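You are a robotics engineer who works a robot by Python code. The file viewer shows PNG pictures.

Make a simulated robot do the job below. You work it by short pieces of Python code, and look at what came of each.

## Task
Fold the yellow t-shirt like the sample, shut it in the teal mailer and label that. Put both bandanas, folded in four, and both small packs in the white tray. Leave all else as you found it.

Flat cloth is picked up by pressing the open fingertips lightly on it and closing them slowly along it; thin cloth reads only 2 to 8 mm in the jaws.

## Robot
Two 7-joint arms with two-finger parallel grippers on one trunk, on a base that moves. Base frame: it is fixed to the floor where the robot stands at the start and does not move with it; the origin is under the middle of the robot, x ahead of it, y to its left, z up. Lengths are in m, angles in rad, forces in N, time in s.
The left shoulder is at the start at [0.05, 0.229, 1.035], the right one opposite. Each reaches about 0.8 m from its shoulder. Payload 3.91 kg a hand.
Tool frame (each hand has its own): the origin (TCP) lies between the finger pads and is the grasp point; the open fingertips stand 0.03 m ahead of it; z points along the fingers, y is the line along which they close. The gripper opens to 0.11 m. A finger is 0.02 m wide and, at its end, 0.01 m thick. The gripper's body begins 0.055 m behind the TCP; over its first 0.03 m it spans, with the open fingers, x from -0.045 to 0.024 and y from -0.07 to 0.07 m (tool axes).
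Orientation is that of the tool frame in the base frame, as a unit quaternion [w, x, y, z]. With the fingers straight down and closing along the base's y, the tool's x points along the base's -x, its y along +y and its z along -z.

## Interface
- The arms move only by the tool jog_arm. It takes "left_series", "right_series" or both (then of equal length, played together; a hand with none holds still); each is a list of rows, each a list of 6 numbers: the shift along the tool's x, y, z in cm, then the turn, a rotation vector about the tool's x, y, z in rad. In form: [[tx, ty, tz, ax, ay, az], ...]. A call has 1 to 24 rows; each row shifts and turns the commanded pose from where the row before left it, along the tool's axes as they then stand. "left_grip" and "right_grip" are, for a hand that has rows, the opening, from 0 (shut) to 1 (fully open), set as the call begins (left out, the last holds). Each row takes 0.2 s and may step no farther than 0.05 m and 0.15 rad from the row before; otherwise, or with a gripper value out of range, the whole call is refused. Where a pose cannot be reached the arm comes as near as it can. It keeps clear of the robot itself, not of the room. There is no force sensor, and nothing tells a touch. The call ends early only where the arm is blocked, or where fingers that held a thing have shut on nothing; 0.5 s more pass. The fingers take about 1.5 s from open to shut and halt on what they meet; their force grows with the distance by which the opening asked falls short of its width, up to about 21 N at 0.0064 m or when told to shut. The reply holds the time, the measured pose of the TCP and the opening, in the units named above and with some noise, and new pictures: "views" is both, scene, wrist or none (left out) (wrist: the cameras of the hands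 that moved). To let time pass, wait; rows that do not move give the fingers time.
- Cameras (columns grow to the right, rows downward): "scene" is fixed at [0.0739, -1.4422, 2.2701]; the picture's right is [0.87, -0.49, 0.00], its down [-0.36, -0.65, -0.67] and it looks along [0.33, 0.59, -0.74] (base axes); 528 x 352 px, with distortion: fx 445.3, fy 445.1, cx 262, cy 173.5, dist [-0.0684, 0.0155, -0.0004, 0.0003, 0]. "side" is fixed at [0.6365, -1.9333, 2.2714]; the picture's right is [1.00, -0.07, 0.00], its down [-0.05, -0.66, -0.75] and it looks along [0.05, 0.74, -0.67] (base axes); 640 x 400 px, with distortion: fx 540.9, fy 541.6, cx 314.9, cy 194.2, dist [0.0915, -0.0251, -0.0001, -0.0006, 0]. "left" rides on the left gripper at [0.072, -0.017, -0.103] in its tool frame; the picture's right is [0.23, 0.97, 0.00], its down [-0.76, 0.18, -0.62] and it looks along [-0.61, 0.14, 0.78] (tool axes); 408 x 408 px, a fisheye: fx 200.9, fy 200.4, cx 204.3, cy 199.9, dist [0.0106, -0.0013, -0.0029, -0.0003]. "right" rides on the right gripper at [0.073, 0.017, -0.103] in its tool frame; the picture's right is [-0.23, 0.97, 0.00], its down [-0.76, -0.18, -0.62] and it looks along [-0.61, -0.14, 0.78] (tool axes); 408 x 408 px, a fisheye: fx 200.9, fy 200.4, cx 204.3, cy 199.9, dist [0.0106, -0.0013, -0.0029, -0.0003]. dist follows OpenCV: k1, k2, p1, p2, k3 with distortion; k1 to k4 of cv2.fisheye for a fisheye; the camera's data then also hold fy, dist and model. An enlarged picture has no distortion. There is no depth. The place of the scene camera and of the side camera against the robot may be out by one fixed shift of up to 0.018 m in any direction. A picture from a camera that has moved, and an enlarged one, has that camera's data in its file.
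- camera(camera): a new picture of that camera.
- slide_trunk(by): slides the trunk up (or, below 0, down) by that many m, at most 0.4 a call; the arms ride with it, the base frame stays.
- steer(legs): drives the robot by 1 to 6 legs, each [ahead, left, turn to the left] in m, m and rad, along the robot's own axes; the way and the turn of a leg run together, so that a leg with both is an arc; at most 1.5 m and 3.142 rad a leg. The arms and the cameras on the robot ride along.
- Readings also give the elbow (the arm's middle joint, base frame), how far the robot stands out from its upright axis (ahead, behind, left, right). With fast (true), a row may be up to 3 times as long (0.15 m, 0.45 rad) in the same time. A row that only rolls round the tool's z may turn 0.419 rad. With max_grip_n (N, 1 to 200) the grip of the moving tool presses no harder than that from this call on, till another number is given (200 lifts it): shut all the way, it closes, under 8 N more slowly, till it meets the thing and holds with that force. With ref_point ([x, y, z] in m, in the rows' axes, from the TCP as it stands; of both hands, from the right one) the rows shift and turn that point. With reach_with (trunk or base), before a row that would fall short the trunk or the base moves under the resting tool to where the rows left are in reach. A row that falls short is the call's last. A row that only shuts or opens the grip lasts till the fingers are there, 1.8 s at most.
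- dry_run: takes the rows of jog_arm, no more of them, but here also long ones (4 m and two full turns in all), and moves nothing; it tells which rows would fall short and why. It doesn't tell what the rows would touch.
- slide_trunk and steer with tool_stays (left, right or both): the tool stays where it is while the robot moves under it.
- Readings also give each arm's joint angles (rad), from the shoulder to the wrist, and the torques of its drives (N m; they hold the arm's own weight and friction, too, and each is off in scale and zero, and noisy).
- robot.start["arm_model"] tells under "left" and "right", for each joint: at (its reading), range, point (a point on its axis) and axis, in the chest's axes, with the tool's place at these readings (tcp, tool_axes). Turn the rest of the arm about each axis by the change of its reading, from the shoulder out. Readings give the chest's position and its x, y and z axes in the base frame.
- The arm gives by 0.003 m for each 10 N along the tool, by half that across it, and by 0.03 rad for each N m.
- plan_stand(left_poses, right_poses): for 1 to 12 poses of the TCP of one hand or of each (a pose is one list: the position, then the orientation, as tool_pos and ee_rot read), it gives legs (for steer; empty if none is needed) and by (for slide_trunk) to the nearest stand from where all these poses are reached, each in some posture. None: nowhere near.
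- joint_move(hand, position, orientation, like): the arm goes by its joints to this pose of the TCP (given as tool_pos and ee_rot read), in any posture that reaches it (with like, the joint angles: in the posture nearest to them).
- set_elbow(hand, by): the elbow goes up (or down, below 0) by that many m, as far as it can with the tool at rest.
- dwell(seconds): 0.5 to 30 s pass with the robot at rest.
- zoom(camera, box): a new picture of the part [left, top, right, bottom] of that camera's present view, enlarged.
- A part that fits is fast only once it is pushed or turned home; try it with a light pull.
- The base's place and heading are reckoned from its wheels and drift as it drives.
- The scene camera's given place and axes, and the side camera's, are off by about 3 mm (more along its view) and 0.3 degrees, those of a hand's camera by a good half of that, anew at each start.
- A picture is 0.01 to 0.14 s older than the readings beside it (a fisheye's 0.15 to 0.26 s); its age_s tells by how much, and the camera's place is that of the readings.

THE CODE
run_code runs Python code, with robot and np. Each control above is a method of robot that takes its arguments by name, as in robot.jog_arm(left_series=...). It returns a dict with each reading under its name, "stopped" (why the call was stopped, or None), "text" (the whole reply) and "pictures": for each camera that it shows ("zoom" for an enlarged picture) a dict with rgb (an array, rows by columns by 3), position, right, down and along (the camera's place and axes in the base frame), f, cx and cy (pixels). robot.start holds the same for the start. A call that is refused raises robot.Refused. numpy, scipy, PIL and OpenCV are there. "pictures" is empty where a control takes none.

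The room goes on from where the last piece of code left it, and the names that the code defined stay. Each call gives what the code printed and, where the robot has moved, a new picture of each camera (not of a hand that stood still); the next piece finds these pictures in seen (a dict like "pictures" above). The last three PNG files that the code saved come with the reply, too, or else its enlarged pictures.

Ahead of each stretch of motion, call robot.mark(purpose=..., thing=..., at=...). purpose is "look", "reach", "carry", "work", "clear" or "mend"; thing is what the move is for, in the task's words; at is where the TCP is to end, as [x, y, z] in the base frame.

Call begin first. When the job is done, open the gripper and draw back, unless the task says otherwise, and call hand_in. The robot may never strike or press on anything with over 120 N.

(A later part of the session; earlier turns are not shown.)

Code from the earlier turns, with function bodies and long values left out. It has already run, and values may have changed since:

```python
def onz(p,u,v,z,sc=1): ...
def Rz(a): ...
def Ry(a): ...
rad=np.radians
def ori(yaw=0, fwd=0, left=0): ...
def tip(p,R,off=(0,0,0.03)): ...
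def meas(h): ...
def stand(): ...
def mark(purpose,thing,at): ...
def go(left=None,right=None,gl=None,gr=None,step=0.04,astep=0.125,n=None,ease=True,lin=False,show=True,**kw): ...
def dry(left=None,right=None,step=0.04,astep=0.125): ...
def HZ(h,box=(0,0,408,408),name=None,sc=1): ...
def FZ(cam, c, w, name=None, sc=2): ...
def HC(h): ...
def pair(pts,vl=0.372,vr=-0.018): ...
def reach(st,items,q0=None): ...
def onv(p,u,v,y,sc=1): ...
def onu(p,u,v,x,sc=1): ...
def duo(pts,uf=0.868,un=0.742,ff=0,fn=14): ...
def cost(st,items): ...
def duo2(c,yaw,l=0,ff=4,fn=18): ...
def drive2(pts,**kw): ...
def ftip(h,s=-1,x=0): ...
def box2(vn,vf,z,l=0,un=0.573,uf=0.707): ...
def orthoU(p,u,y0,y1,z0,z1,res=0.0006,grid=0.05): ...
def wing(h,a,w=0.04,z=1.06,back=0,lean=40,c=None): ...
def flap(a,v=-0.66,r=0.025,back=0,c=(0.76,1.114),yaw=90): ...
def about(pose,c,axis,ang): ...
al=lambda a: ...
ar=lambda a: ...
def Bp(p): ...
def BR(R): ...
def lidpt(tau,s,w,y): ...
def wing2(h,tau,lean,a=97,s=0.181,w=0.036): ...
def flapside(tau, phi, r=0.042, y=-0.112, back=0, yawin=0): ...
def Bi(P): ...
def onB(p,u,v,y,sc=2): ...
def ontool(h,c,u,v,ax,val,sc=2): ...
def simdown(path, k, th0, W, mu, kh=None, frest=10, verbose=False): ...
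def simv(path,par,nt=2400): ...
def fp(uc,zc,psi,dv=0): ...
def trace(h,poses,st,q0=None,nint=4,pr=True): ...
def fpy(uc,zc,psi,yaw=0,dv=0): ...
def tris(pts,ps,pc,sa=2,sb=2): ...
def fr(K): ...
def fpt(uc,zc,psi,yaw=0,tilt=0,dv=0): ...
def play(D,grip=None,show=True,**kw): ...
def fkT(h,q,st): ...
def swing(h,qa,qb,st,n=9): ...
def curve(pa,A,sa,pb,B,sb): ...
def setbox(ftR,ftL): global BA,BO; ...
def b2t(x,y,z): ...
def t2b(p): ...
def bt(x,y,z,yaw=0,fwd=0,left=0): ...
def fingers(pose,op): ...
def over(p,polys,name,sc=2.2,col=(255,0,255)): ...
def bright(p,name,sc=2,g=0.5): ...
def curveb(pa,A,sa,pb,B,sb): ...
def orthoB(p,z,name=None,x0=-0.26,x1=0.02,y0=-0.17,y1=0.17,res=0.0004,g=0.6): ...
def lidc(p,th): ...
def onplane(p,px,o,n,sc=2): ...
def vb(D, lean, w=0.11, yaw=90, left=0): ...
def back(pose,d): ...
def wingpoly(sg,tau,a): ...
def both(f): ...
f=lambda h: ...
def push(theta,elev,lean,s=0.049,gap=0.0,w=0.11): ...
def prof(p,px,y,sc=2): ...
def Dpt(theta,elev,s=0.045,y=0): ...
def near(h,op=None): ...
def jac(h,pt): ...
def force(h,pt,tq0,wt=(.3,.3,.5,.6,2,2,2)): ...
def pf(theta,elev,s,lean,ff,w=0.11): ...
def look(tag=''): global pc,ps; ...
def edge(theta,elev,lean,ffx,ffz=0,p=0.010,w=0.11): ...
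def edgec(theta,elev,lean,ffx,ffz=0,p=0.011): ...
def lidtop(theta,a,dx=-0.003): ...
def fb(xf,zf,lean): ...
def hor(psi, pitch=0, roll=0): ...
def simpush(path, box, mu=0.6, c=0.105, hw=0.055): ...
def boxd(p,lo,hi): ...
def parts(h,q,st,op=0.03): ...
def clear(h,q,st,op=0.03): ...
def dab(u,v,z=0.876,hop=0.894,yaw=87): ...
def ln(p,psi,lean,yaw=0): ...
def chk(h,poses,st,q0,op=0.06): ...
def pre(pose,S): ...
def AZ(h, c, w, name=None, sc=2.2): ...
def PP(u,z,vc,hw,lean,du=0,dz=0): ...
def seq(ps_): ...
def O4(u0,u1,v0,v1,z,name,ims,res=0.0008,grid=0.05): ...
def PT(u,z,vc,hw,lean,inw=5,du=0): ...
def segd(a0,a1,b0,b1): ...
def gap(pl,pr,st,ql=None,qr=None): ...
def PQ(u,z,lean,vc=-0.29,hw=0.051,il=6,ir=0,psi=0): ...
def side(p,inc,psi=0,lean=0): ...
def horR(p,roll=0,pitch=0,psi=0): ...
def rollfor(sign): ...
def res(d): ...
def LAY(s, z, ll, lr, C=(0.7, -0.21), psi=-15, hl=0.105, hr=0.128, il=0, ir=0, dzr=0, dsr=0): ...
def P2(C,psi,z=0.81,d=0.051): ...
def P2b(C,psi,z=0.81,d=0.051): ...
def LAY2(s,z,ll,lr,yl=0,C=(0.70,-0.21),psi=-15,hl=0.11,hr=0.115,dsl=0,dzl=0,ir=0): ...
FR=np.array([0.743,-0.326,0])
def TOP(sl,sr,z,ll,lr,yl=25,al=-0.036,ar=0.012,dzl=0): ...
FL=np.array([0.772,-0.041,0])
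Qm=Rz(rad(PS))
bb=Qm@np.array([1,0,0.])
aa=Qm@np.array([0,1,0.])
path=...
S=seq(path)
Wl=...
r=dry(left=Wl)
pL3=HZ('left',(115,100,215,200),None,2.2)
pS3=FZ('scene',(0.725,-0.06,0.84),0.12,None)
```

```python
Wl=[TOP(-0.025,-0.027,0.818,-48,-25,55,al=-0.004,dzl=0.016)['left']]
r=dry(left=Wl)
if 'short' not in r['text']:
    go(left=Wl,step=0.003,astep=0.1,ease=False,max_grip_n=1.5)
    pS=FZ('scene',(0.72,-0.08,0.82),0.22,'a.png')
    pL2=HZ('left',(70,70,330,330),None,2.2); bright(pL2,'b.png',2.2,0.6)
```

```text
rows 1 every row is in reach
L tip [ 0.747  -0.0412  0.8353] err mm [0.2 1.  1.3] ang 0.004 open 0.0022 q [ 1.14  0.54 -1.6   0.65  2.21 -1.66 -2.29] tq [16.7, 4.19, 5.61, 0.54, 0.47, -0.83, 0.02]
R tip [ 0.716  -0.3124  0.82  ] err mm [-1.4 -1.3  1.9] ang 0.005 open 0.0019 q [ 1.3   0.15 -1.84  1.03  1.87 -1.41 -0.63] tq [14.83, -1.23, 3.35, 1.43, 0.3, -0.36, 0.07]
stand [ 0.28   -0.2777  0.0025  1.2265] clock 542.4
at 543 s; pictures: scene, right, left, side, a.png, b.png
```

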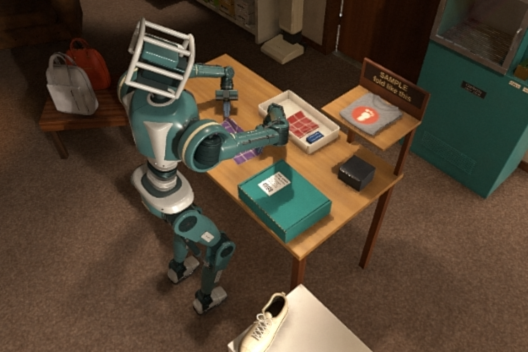

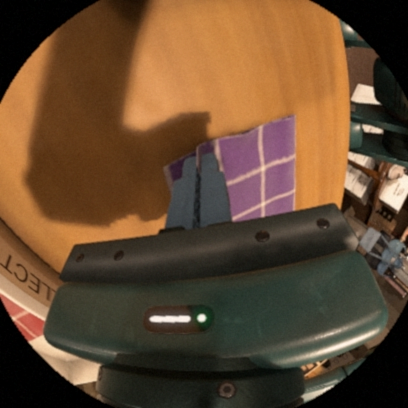

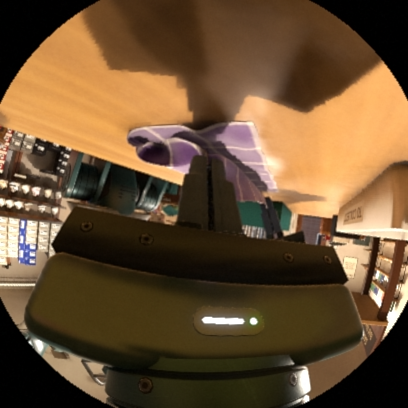

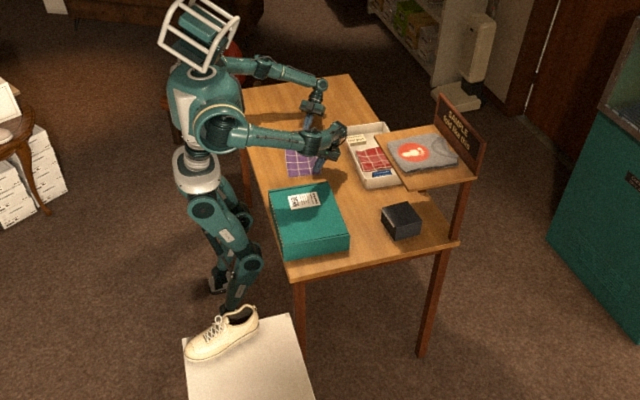

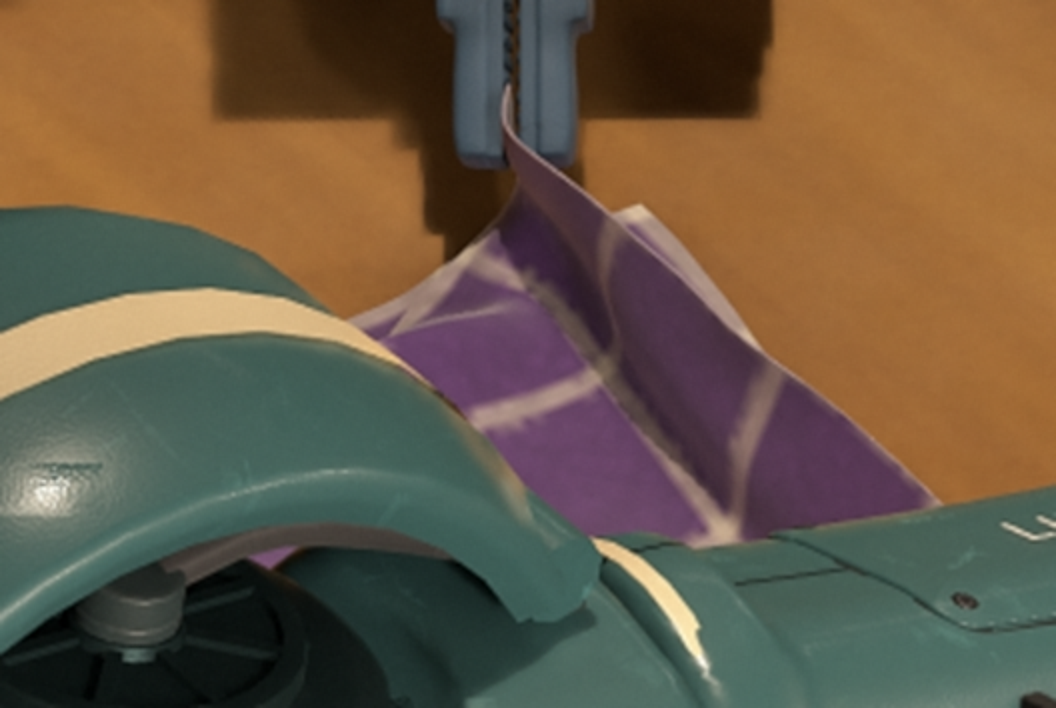

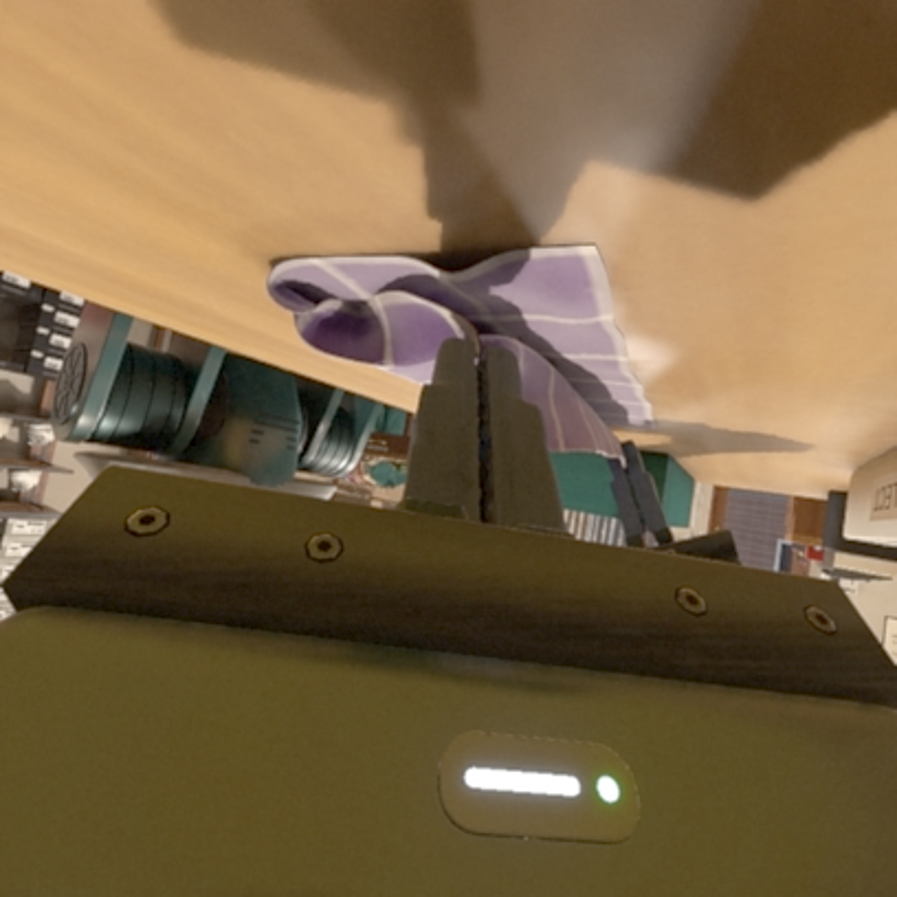

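```python
def TOP2(sl,sr,zl,zr,leanl,lr,al=-0.008,ar=0.012,yl=80,ll=-42):
    return dict(left=tip(FL+sl*bb+al*aa+[0,0,zl],Qm@Ry(-rad(leanl))@Rz(rad(yl))@ori(-180,ll)),right=tip(FR+sr*bb+ar*aa+[0,0,zr],Qm@ori(90,lr)))
print(np.linalg.norm(meas('left')[0]+meas('left')[1][:,2]*0.03-meas('right')[0]-meas('right')[1][:,2]*0.03))
path=[TOP2(-0.05,-0.06,0.885,0.868,-5,-17,al=-0.009,yl=65,ll=-45),TOP2(-0.095,-0.10,0.94,0.912,0,-6,al=-0.0095)]
for p in path:
    ta,tb=[p[h][0]+p[h][1][:,2]*0.03 for h in ('left','right')]; print(ta.round(3),tb.round(3),np.linalg.norm(ta-tb).round(3))
fin=TOP2(-0.008,-0.022,0.818,0.813,-22,-25)
S=seq(path+[fin]); print(trace('left',S['left'],stand())[0],trace('right',S['right'],stand())[0])
S=seq(path)
r=dry(**S)
if 'short' not in r['text']:
    mark('mend','purple bandana, tucked side edge',S['left'][-1][0])
    go(**S,step=0.02,astep=0.1,max_grip_n=200)
    pS=FZ('scene',(0.70,-0.12,0.85),0.4,'a.png')
    pL2=HZ('left',(70,50,330,310),None,2.2); bright(pL2,'b.png',2.2,0.7)
```

```text
0.2733435083015366
[ 0.721 -0.044  0.885] [ 0.685 -0.307  0.868] 0.266
[ 0.677 -0.04   0.94 ] [ 0.645 -0.303  0.912] 0.266
    [ 0.721 -0.044  0.885] [ 1.21  0.8  -1.59  1.11  2.24 -1.52 -1.92] 0.0000 elb [0.54 0.16 1.14]
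    [ 0.677 -0.04   0.94 ] [ 1.26  1.18 -1.57  1.69  2.18 -1.21 -1.57] 0.0000 elb [0.46 0.23 1.18]
    [ 0.763 -0.048  0.818] [ 1.11  0.31 -1.63  0.19  2.27 -1.76 -1.93] 0.0007 elb [0.6  0.03 1.09]
    [ 0.685 -0.307  0.868] [ 1.43  0.28 -1.86  1.45  1.77 -1.32 -0.34] 0.0000 elb [ 0.63 -0.57  1.18]
    [ 0.645 -0.303  0.912] [ 1.57  0.34 -1.88  1.83  1.6  -1.27  0.01] 0.0000 elb [ 0.63 -0.59  1.22]
    [ 0.722 -0.312  0.813] [ 1.27  0.12 -1.82  0.95  1.85 -1.43 -0.67] 0.0000 elb [ 0.63 -0.52  1.13]
0.0006637626137457282 2.266505302132249e-05
rows 5 every row is in reach
L tip [ 0.6768 -0.0396  0.9413] err mm [0.1 0.4 1.3] ang 0.006 open 0.0015 q [ 1.28  1.19 -1.59  1.71  2.19 -1.2  -1.57] tq [10.0, 4.06, 9.08, 1.23, 0.62, -0.24, -0.01]
R tip [ 0.6438 -0.3043  0.9144] err mm [-1.  -1.2  2.4] ang 0.005 open 0.0019 q [ 1.61  0.34 -1.91  1.85  1.63 -1.24  0.02] tq [11.88, -0.8, 4.69, 0.94, 0.19, -0.04, -0.01]
stand [ 0.28   -0.2777  0.0025  1.2249] clock 545.2
at 545 s; pictures: scene, right, left, side, a.png, b.png
```

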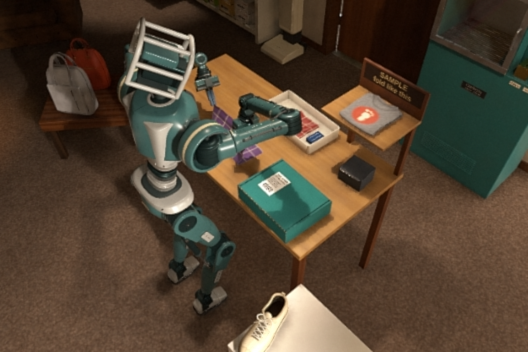

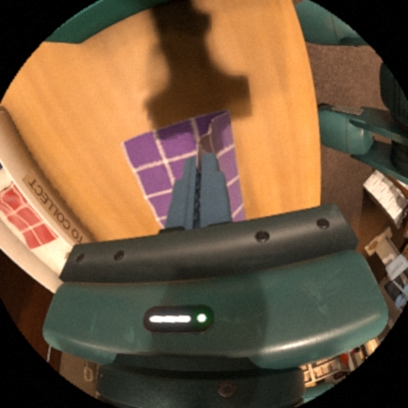

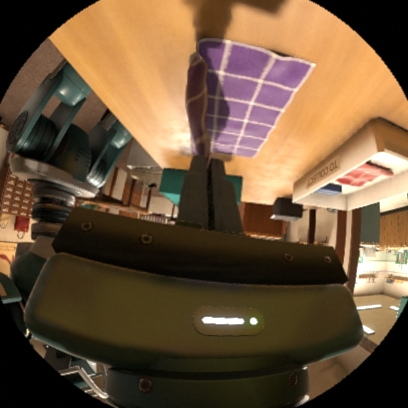

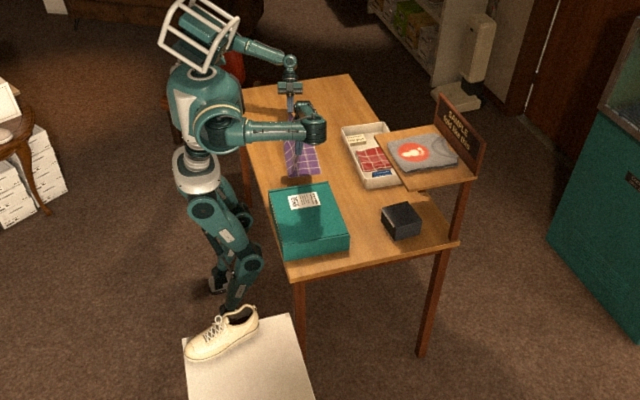

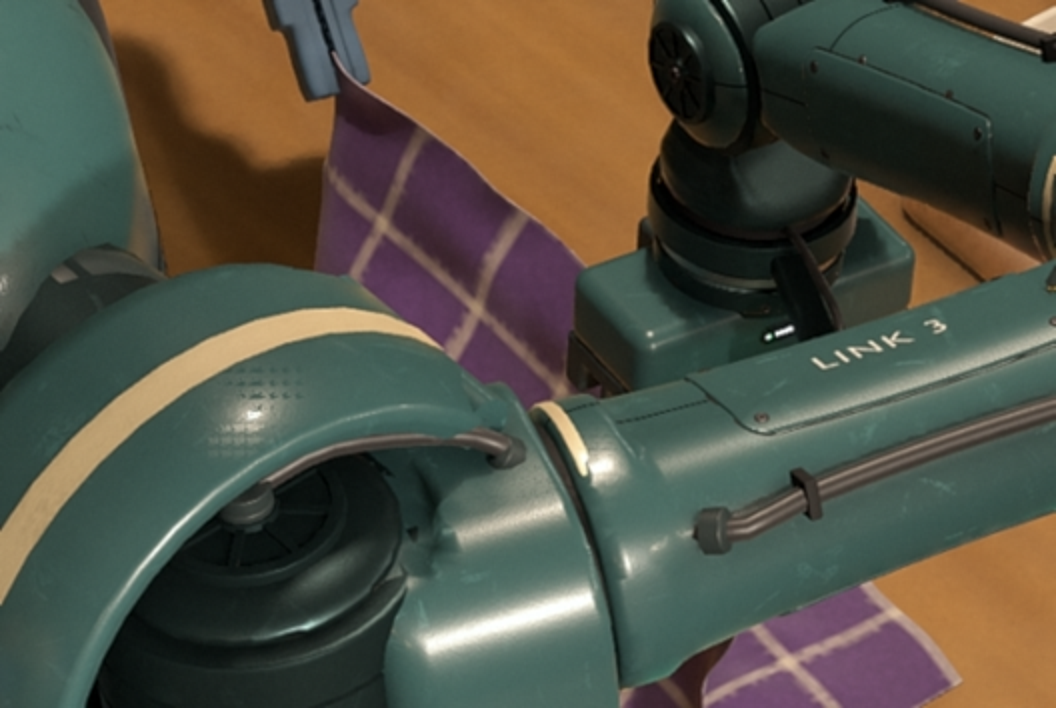

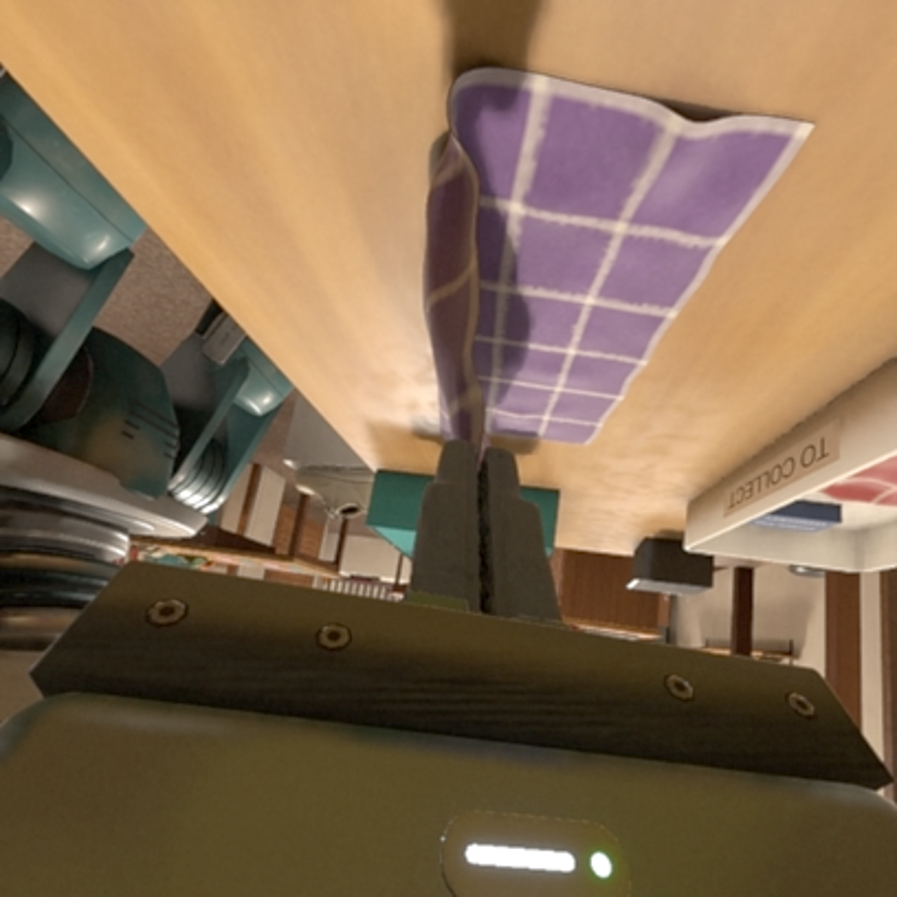

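```python
print('WW',onz(pL2,813,124,0.802,2.2).round(4), 'far right',onz(pL2,593,443,0.802,2.2).round(4))
path=[TOP2(-0.102,-0.10,0.90,0.885,-4,-10,al=-0.008,ll=-40),TOP2(-0.075,-0.078,0.868,0.86,-10,-17,al=-0.007,ll=-36),TOP2(-0.04,-0.048,0.84,0.834,-17,-22,al=-0.007,ll=-32),TOP2(-0.012,-0.022,0.816,0.812,-22,-25,al=-0.007,ll=-30)]
for p in path:
    ta,tb=[p[h][0]+p[h][1][:,2]*0.03 for h in ('left','right')]; print(ta.round(3),tb.round(3),np.linalg.norm(ta-tb).round(3))
S=seq(path); print(trace('left',S['left'],stand())[0],trace('right',S['right'],stand())[0])
r=dry(**S)
if 'short' not in r['text']:
    mark('work','purple bandana, first fold',S['right'][-1][0])
    go(**S,step=0.018,astep=0.1)
    pS=FZ('scene',(0.70,-0.17,0.81),0.45,'a.png')
    pL2=HZ('left',(70,50,330,310),None,2.2); bright(pL2,'b.png',2.2,0.7)
    pC=FZ('side',(0.70,-0.19,0.81),0.5,None)
    pL=HC('left'); pR=HC('right')
    O4(0.54,0.84,-0.40,0.02,0.805,'c.png',[pS,pC,pL,pR],res=0.0007)
```

```text
WW [ 0.7781 -0.039   0.802 ] far right [ 0.7448 -0.3232  0.802 ]
[ 0.67  -0.038  0.9  ] [ 0.645 -0.303  0.885] 0.267
[ 0.697 -0.04   0.868] [ 0.667 -0.306  0.86 ] 0.268
[ 0.731 -0.044  0.84 ] [ 0.697 -0.309  0.834] 0.268
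[ 0.759 -0.047  0.816] [ 0.722 -0.312  0.812] 0.268
    [ 0.67  -0.038  0.9  ] [ 1.23  1.13 -1.63  1.63  2.16 -1.19 -1.58] 0.0000 elb [0.47 0.22 1.17]
    [ 0.697 -0.04   0.868] [ 1.23  0.96 -1.66  1.42  2.14 -1.27 -1.56] 0.0000 elb [0.51 0.19 1.16]
    [ 0.731 -0.044  0.84 ] [ 1.22  0.73 -1.69  1.08  2.15 -1.41 -1.59] 0.0000 elb [0.56 0.14 1.14]
    [ 0.759 -0.047  0.816] [ 1.19  0.49 -1.71  0.66  2.16 -1.56 -1.7 ] 0.0000 elb [0.59 0.08 1.12]
    [ 0.645 -0.303  0.885] [ 1.53  0.31 -1.92  1.74  1.65 -1.22 -0.07] 0.0000 elb [ 0.63 -0.58  1.21]
    [ 0.667 -0.306  0.86 ] [ 1.45  0.28 -1.9   1.51  1.77 -1.27 -0.29] 0.0000 elb [ 0.63 -0.57  1.18]
    [ 0.697 -0.309  0.834] [ 1.36  0.21 -1.88  1.23  1.85 -1.34 -0.5 ] 0.0000 elb [ 0.63 -0.55  1.16]
    [ 0.722 -0.312  0.812] [ 1.29  0.11 -1.86  0.95  1.89 -1.41 -0.68] 0.0000 elb [ 0.63 -0.52  1.13]
1.4260157493260233e-05 5.9608494728002315e-06
rows 6 every row is in reach
L tip [ 0.7596 -0.0458  0.8166] err mm [0.1 0.8 0.7] ang 0.008 open 0.0015 q [ 1.19  0.51 -1.7   0.69  2.14 -1.55 -1.68] tq [16.62, 3.21, 6.04, 0.67, 0.38, -0.57, 0.07]
R tip [ 0.7205 -0.3129  0.814 ] err mm [-1.8 -1.1  1.9] ang 0.008 open 0.0019 q [ 1.29  0.13 -1.85  0.98  1.87 -1.42 -0.66] tq [14.61, -1.6, 3.34, 1.52, 0.26, -0.23, 0.1]
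stand [ 0.28   -0.2777  0.0025  1.2258] clock 547.8
at 548 s; pictures: scene, right, left, side, a.png, b.png, c.png
```

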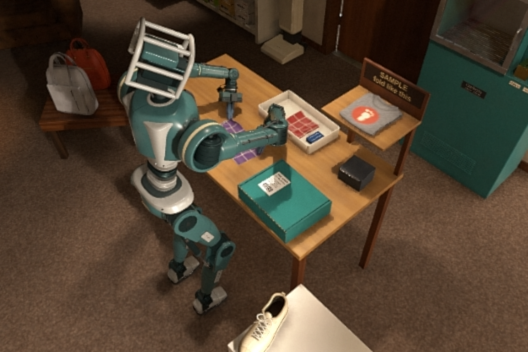

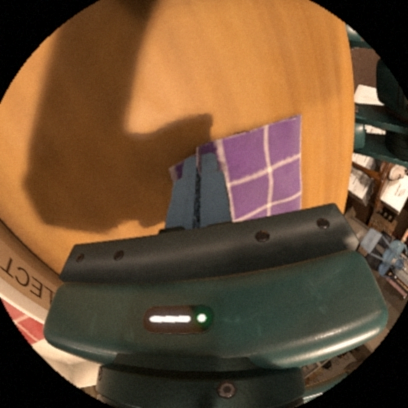

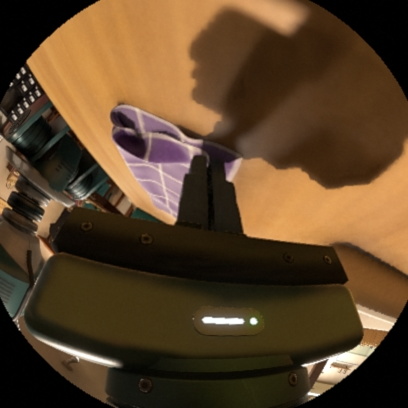

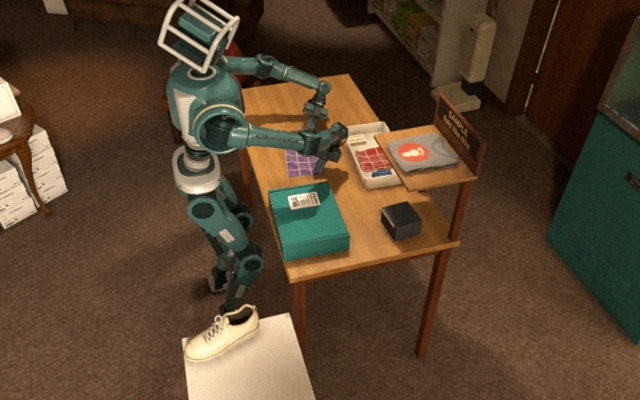

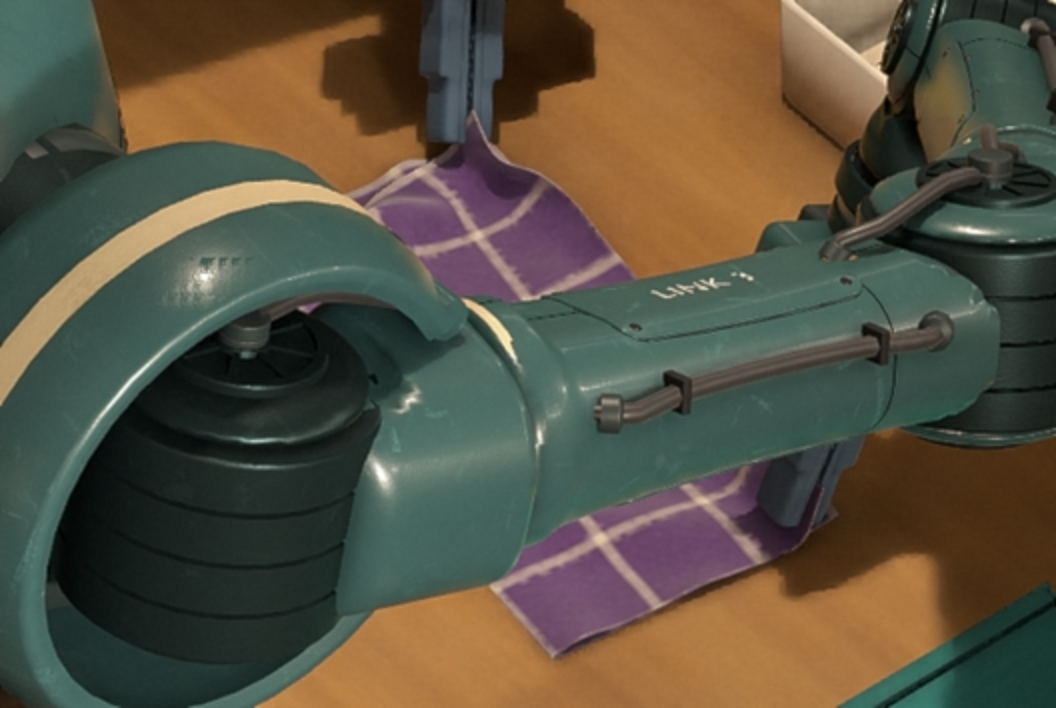

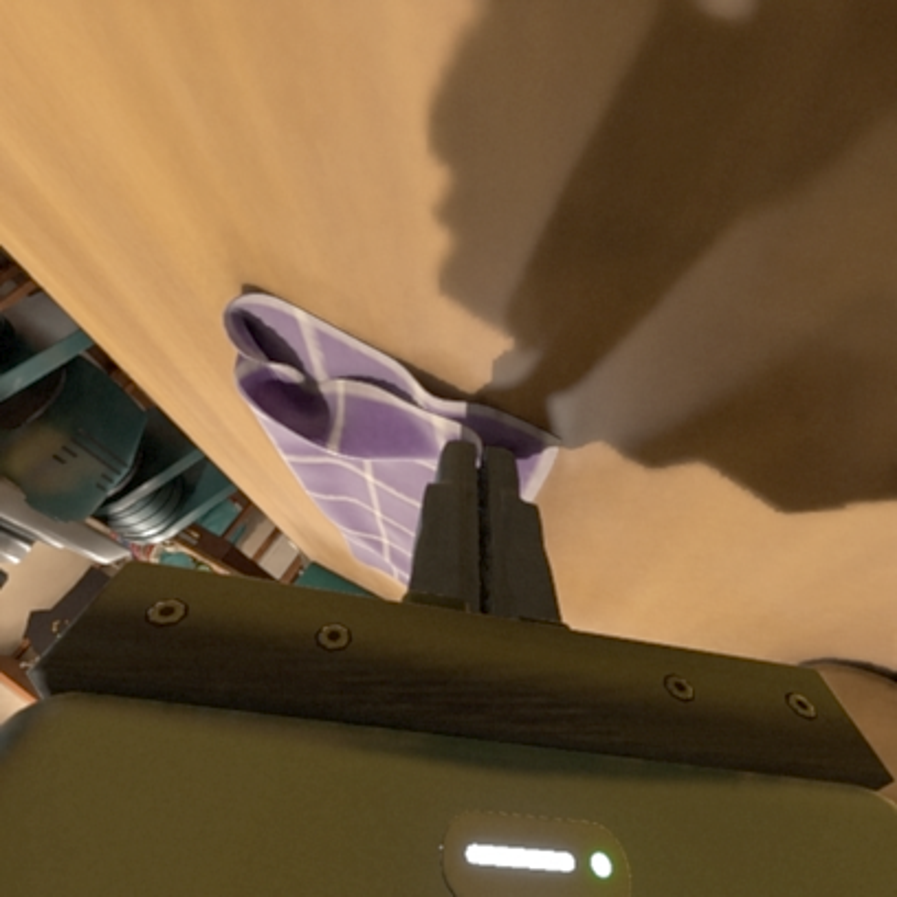

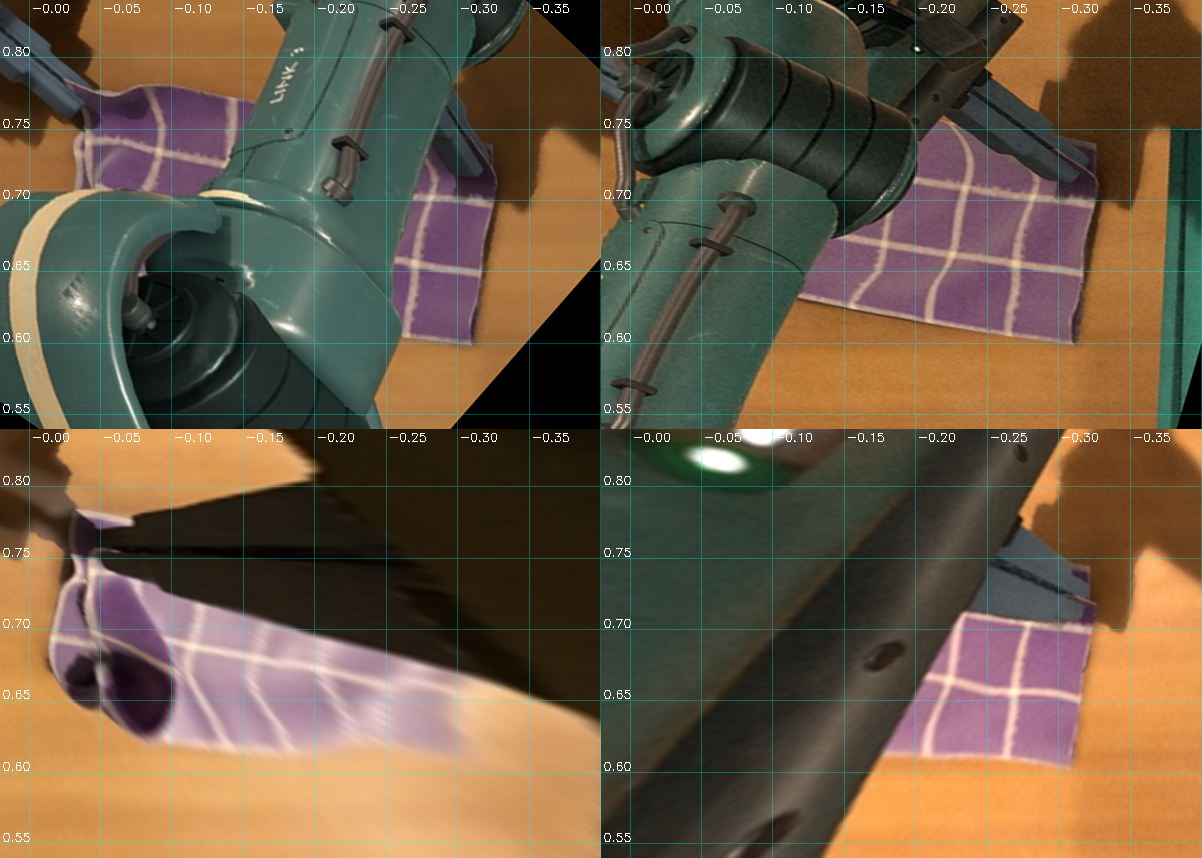

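```python
path=[TOP2(-0.055,-0.062,0.875,0.862,-12,-17,al=-0.007,ll=-33),TOP2(-0.125,-0.125,0.918,0.895,0,-4,al=-0.0065,ll=-36),TOP2(-0.19,-0.175,0.902,0.888,10,5,al=-0.0065,ll=-36),TOP2(-0.222,-0.20,0.876,0.875,14,8,al=-0.0065,ll=-36)]
for p in path:
    ta,tb=[p[h][0]+p[h][1][:,2]*0.03 for h in ('left','right')]; print(ta.round(3),tb.round(3),np.linalg.norm(ta-tb).round(3))
S=seq(path); print(trace('left',S['left'],stand())[0],trace('right',S['right'],stand())[0])
r=dry(**S)
if 'short' not in r['text']:
    mark('mend','purple bandana, dimple in the fold',S['left'][-1][0])
    go(**S,step=0.028,astep=0.1)
    pS=FZ('scene',(0.68,-0.17,0.81),0.45,None)
    pL2=HZ('left',(70,30,350,310),None,2.2); bright(pL2,'b.png',2.2,0.8)
    pC=FZ('side',(0.68,-0.19,0.81),0.5,'a.png')
    pL=HC('left'); pR=HC('right')
    O4(0.52,0.82,-0.40,0.02,0.802,'c.png',[pS,pC,pL,pR],res=0.0007)
```

```text
[ 0.717 -0.042  0.875] [ 0.683 -0.307  0.862] 0.268
[ 0.647 -0.034  0.918] [ 0.62  -0.3    0.895] 0.269
[ 0.582 -0.027  0.902] [ 0.57  -0.295  0.888] 0.269
[ 0.551 -0.023  0.876] [ 0.546 -0.292  0.875] 0.269
    [ 0.717 -0.042  0.875] [ 1.26  0.89 -1.66  1.33  2.11 -1.34 -1.52] 0.0000 elb [0.53 0.18 1.16]
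    [ 0.647 -0.034  0.918] [ 1.27  1.25 -1.63  1.84  2.04 -1.13 -1.49] 0.0000 elb [0.44 0.24 1.19]
    [ 0.582 -0.027  0.902] [ 1.18  1.5  -1.69  2.13  1.91 -0.86 -1.58] 0.0000 elb [0.37 0.26 1.21]
    [ 0.551 -0.023  0.876] [ 1.1   1.58 -1.77  2.19  1.85 -0.69 -1.68] 0.0000 elb [0.34 0.26 1.21]
    [ 0.683 -0.307  0.862] [ 1.43  0.27 -1.87  1.45  1.76 -1.31 -0.33] 0.0000 elb [ 0.63 -0.57  1.18]
    [ 0.62  -0.3    0.895] [ 1.55  0.32 -1.92  1.92  1.5  -1.24  0.14] 0.0000 elb [ 0.63 -0.59  1.21]
    [ 0.57  -0.295  0.888] [ 1.54  0.24 -1.98  2.13  1.24 -1.28  0.51] 0.0000 elb [ 0.64 -0.56  1.21]
    [ 0.546 -0.292  0.875] [ 1.5   0.18 -2.02  2.19  1.12 -1.32  0.66] 0.0000 elb [ 0.64 -0.54  1.2 ]
1.466008086690241e-05 8.237937938405353e-06
rows 8 every row is in reach
L tip [ 0.5505 -0.0233  0.8766] err mm [-0.3 -0.2  0.5] ang 0.008 open 0.0015 q [ 1.12  1.59 -1.8   2.2   1.84 -0.68 -1.67] tq [4.84, 5.79, 7.0, 3.02, 0.28, 0.07, 0.13]
R tip [ 0.5446 -0.2928  0.8774] err mm [-0.6 -0.6  2.4] ang 0.010 open 0.0019 q [ 1.57  0.15 -2.06  2.2   1.16 -1.26  0.69] tq [9.66, -1.45, 3.49, 1.99, -0.09, -0.04, -0.02]
stand [ 0.28   -0.2777  0.0025  1.2252] clock 550.6
at 551 s; pictures: scene, right, left, side, b.png, a.png, c.png
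```

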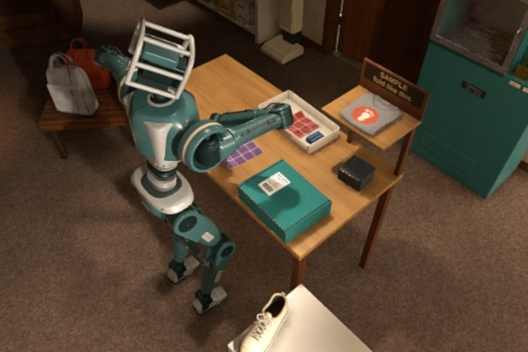

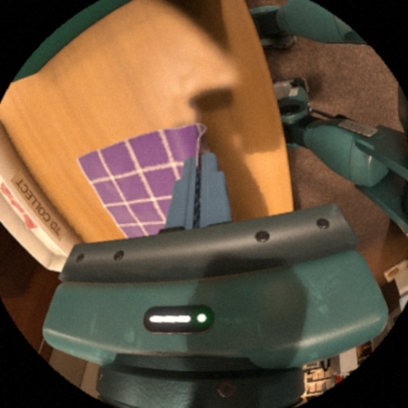

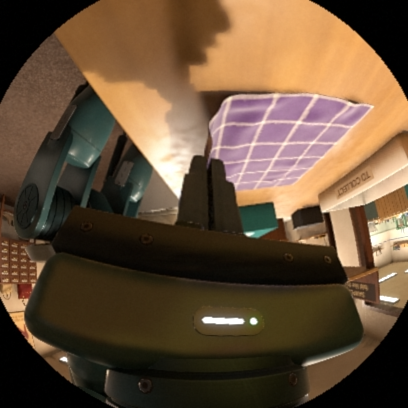

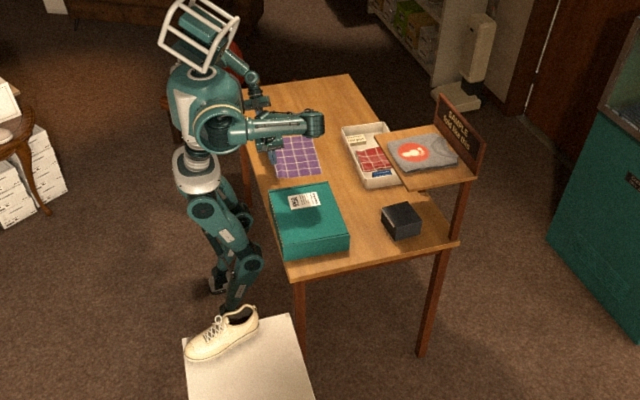

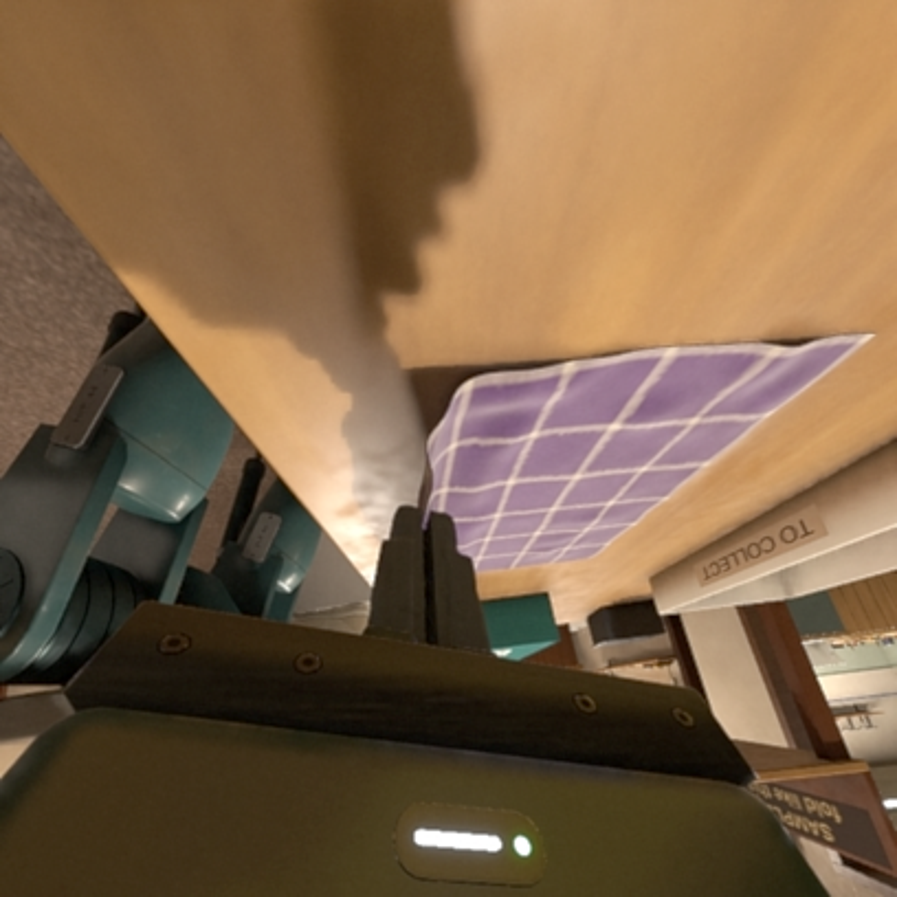

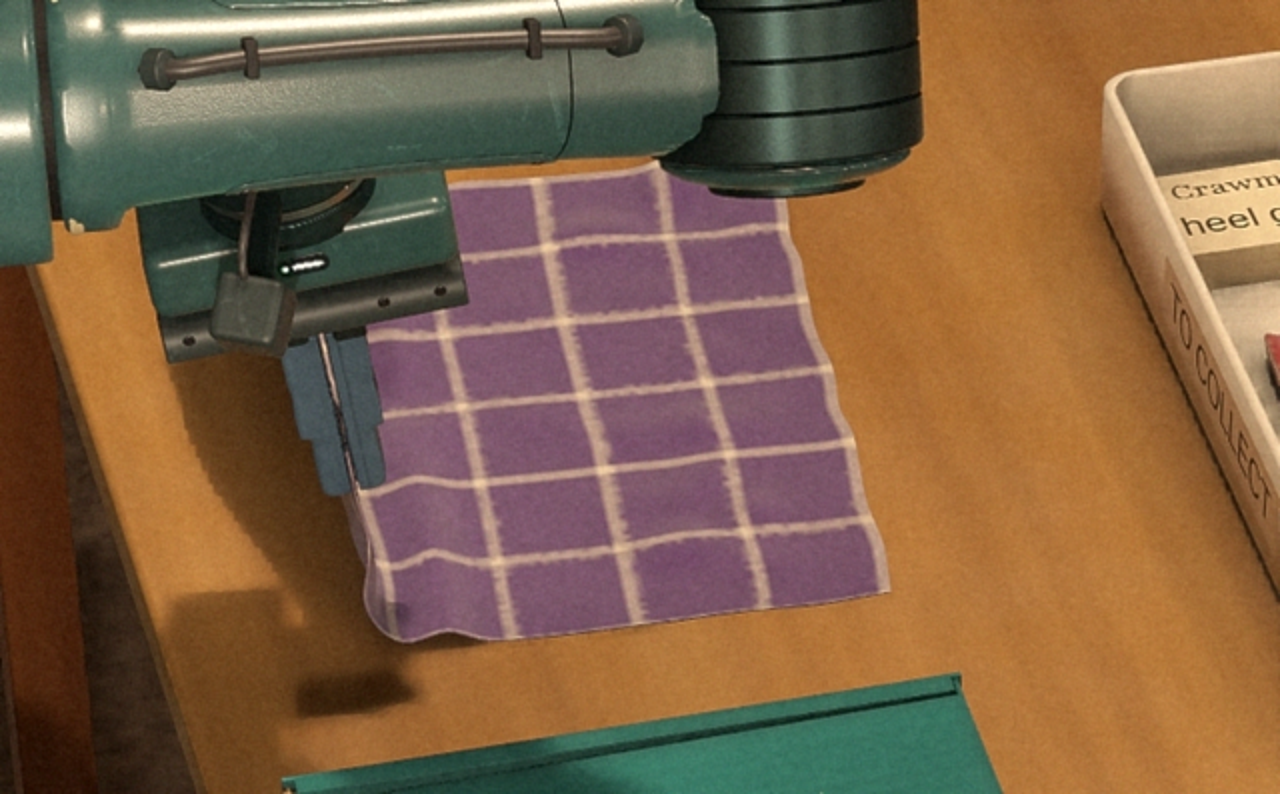

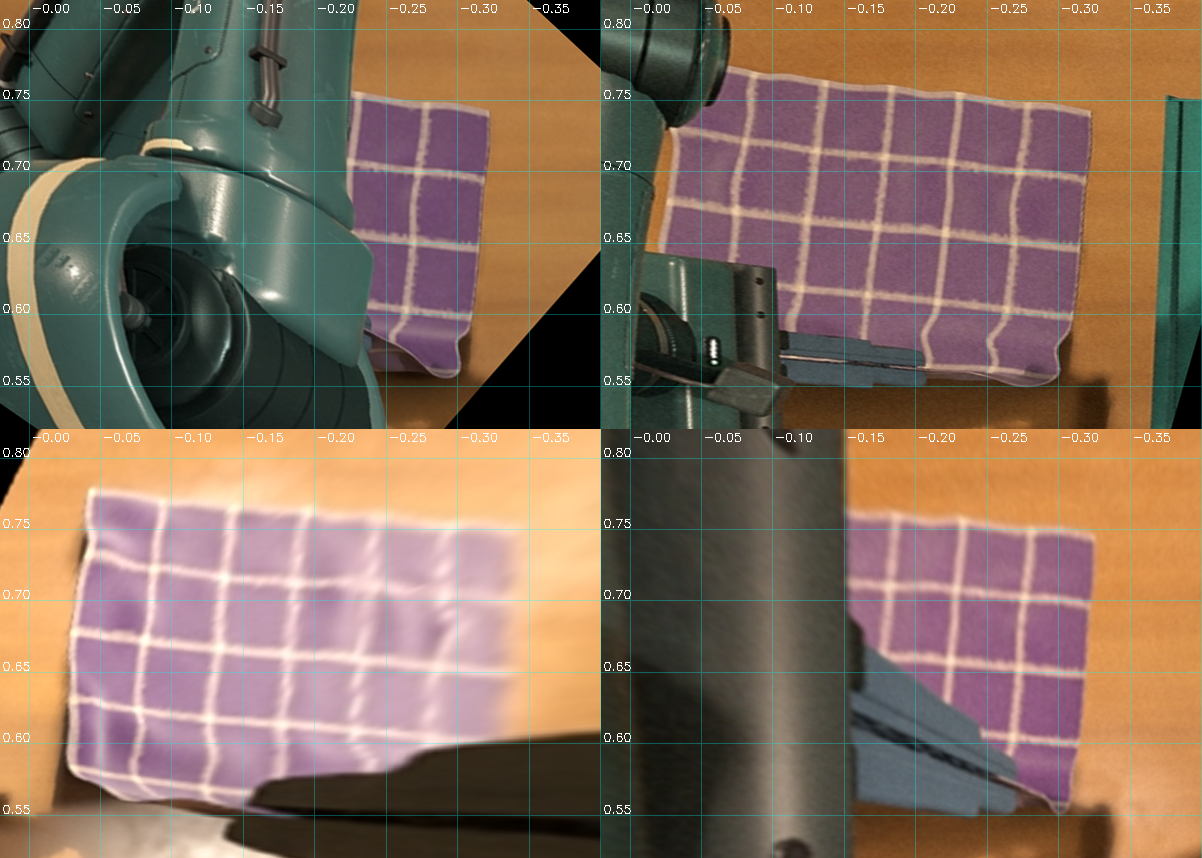

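```python
FL=np.array([0.777,-0.041,0]); FR=np.array([0.744,-0.326,0])
path=[TOP2(-0.165,-0.155,0.878,0.875,2,0,al=-0.0065,ll=-34),TOP2(-0.10,-0.10,0.864,0.86,-12,-14,al=-0.0065,ll=-32),TOP2(-0.05,-0.055,0.84,0.836,-20,-22,al=-0.0065,ll=-30),TOP2(-0.014,-0.024,0.816,0.812,-22,-25,al=-0.007,ll=-29)]
for p in path:
    ta,tb=[p[h][0]+p[h][1][:,2]*0.03 for h in ('left','right')]; print(ta.round(3),tb.round(3),np.linalg.norm(ta-tb).round(3))
S=seq(path)
r=dry(**S)
if 'short' not in r['text']:
    mark('work','purple bandana, first fold',S['right'][-1][0])
    go(**S,step=0.024,astep=0.1)
    pS=FZ('scene',(0.70,-0.17,0.81),0.45,'a.png')
    pL2=HZ('left',(70,50,330,310),None,2.2); bright(pL2,'b.png',2.2,0.7)
    pC=FZ('side',(0.70,-0.19,0.81),0.5,None)
    pL=HC('left'); pR=HC('right')
    O4(0.54,0.84,-0.40,0.02,0.805,'c.png',[pS,pC,pL,pR],res=0.0007)
```

```text
[ 0.612 -0.029  0.878] [ 0.591 -0.297  0.875] 0.269
[ 0.677 -0.036  0.864] [ 0.646 -0.303  0.86 ] 0.268
[ 0.727 -0.042  0.84 ] [ 0.691 -0.308  0.836] 0.269
[ 0.762 -0.046  0.816] [ 0.721 -0.311  0.812] 0.268
rows 8 every row is in reach
L tip [ 0.7631 -0.0462  0.8176] err mm [0.6 0.3 1.6] ang 0.010 open 0.0015 q [ 1.19  0.49 -1.7   0.68  2.14 -1.55 -1.7 ] tq [16.68, 3.58, 6.52, 0.57, 0.28, -0.53, 0.13]
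R tip [ 0.72   -0.3129  0.8141] err mm [-1.4 -1.4  2. ] ang 0.004 open 0.0019 q [ 1.31  0.13 -1.9   0.98  1.92 -1.39 -0.67] tq [14.16, -1.2, 3.57, 1.18, 0.44, -0.23, 0.01]
stand [ 0.28   -0.2777  0.0025  1.2264] clock 553.8
at 554 s; pictures: scene, right, left, side, a.png, b.png, c.png
```

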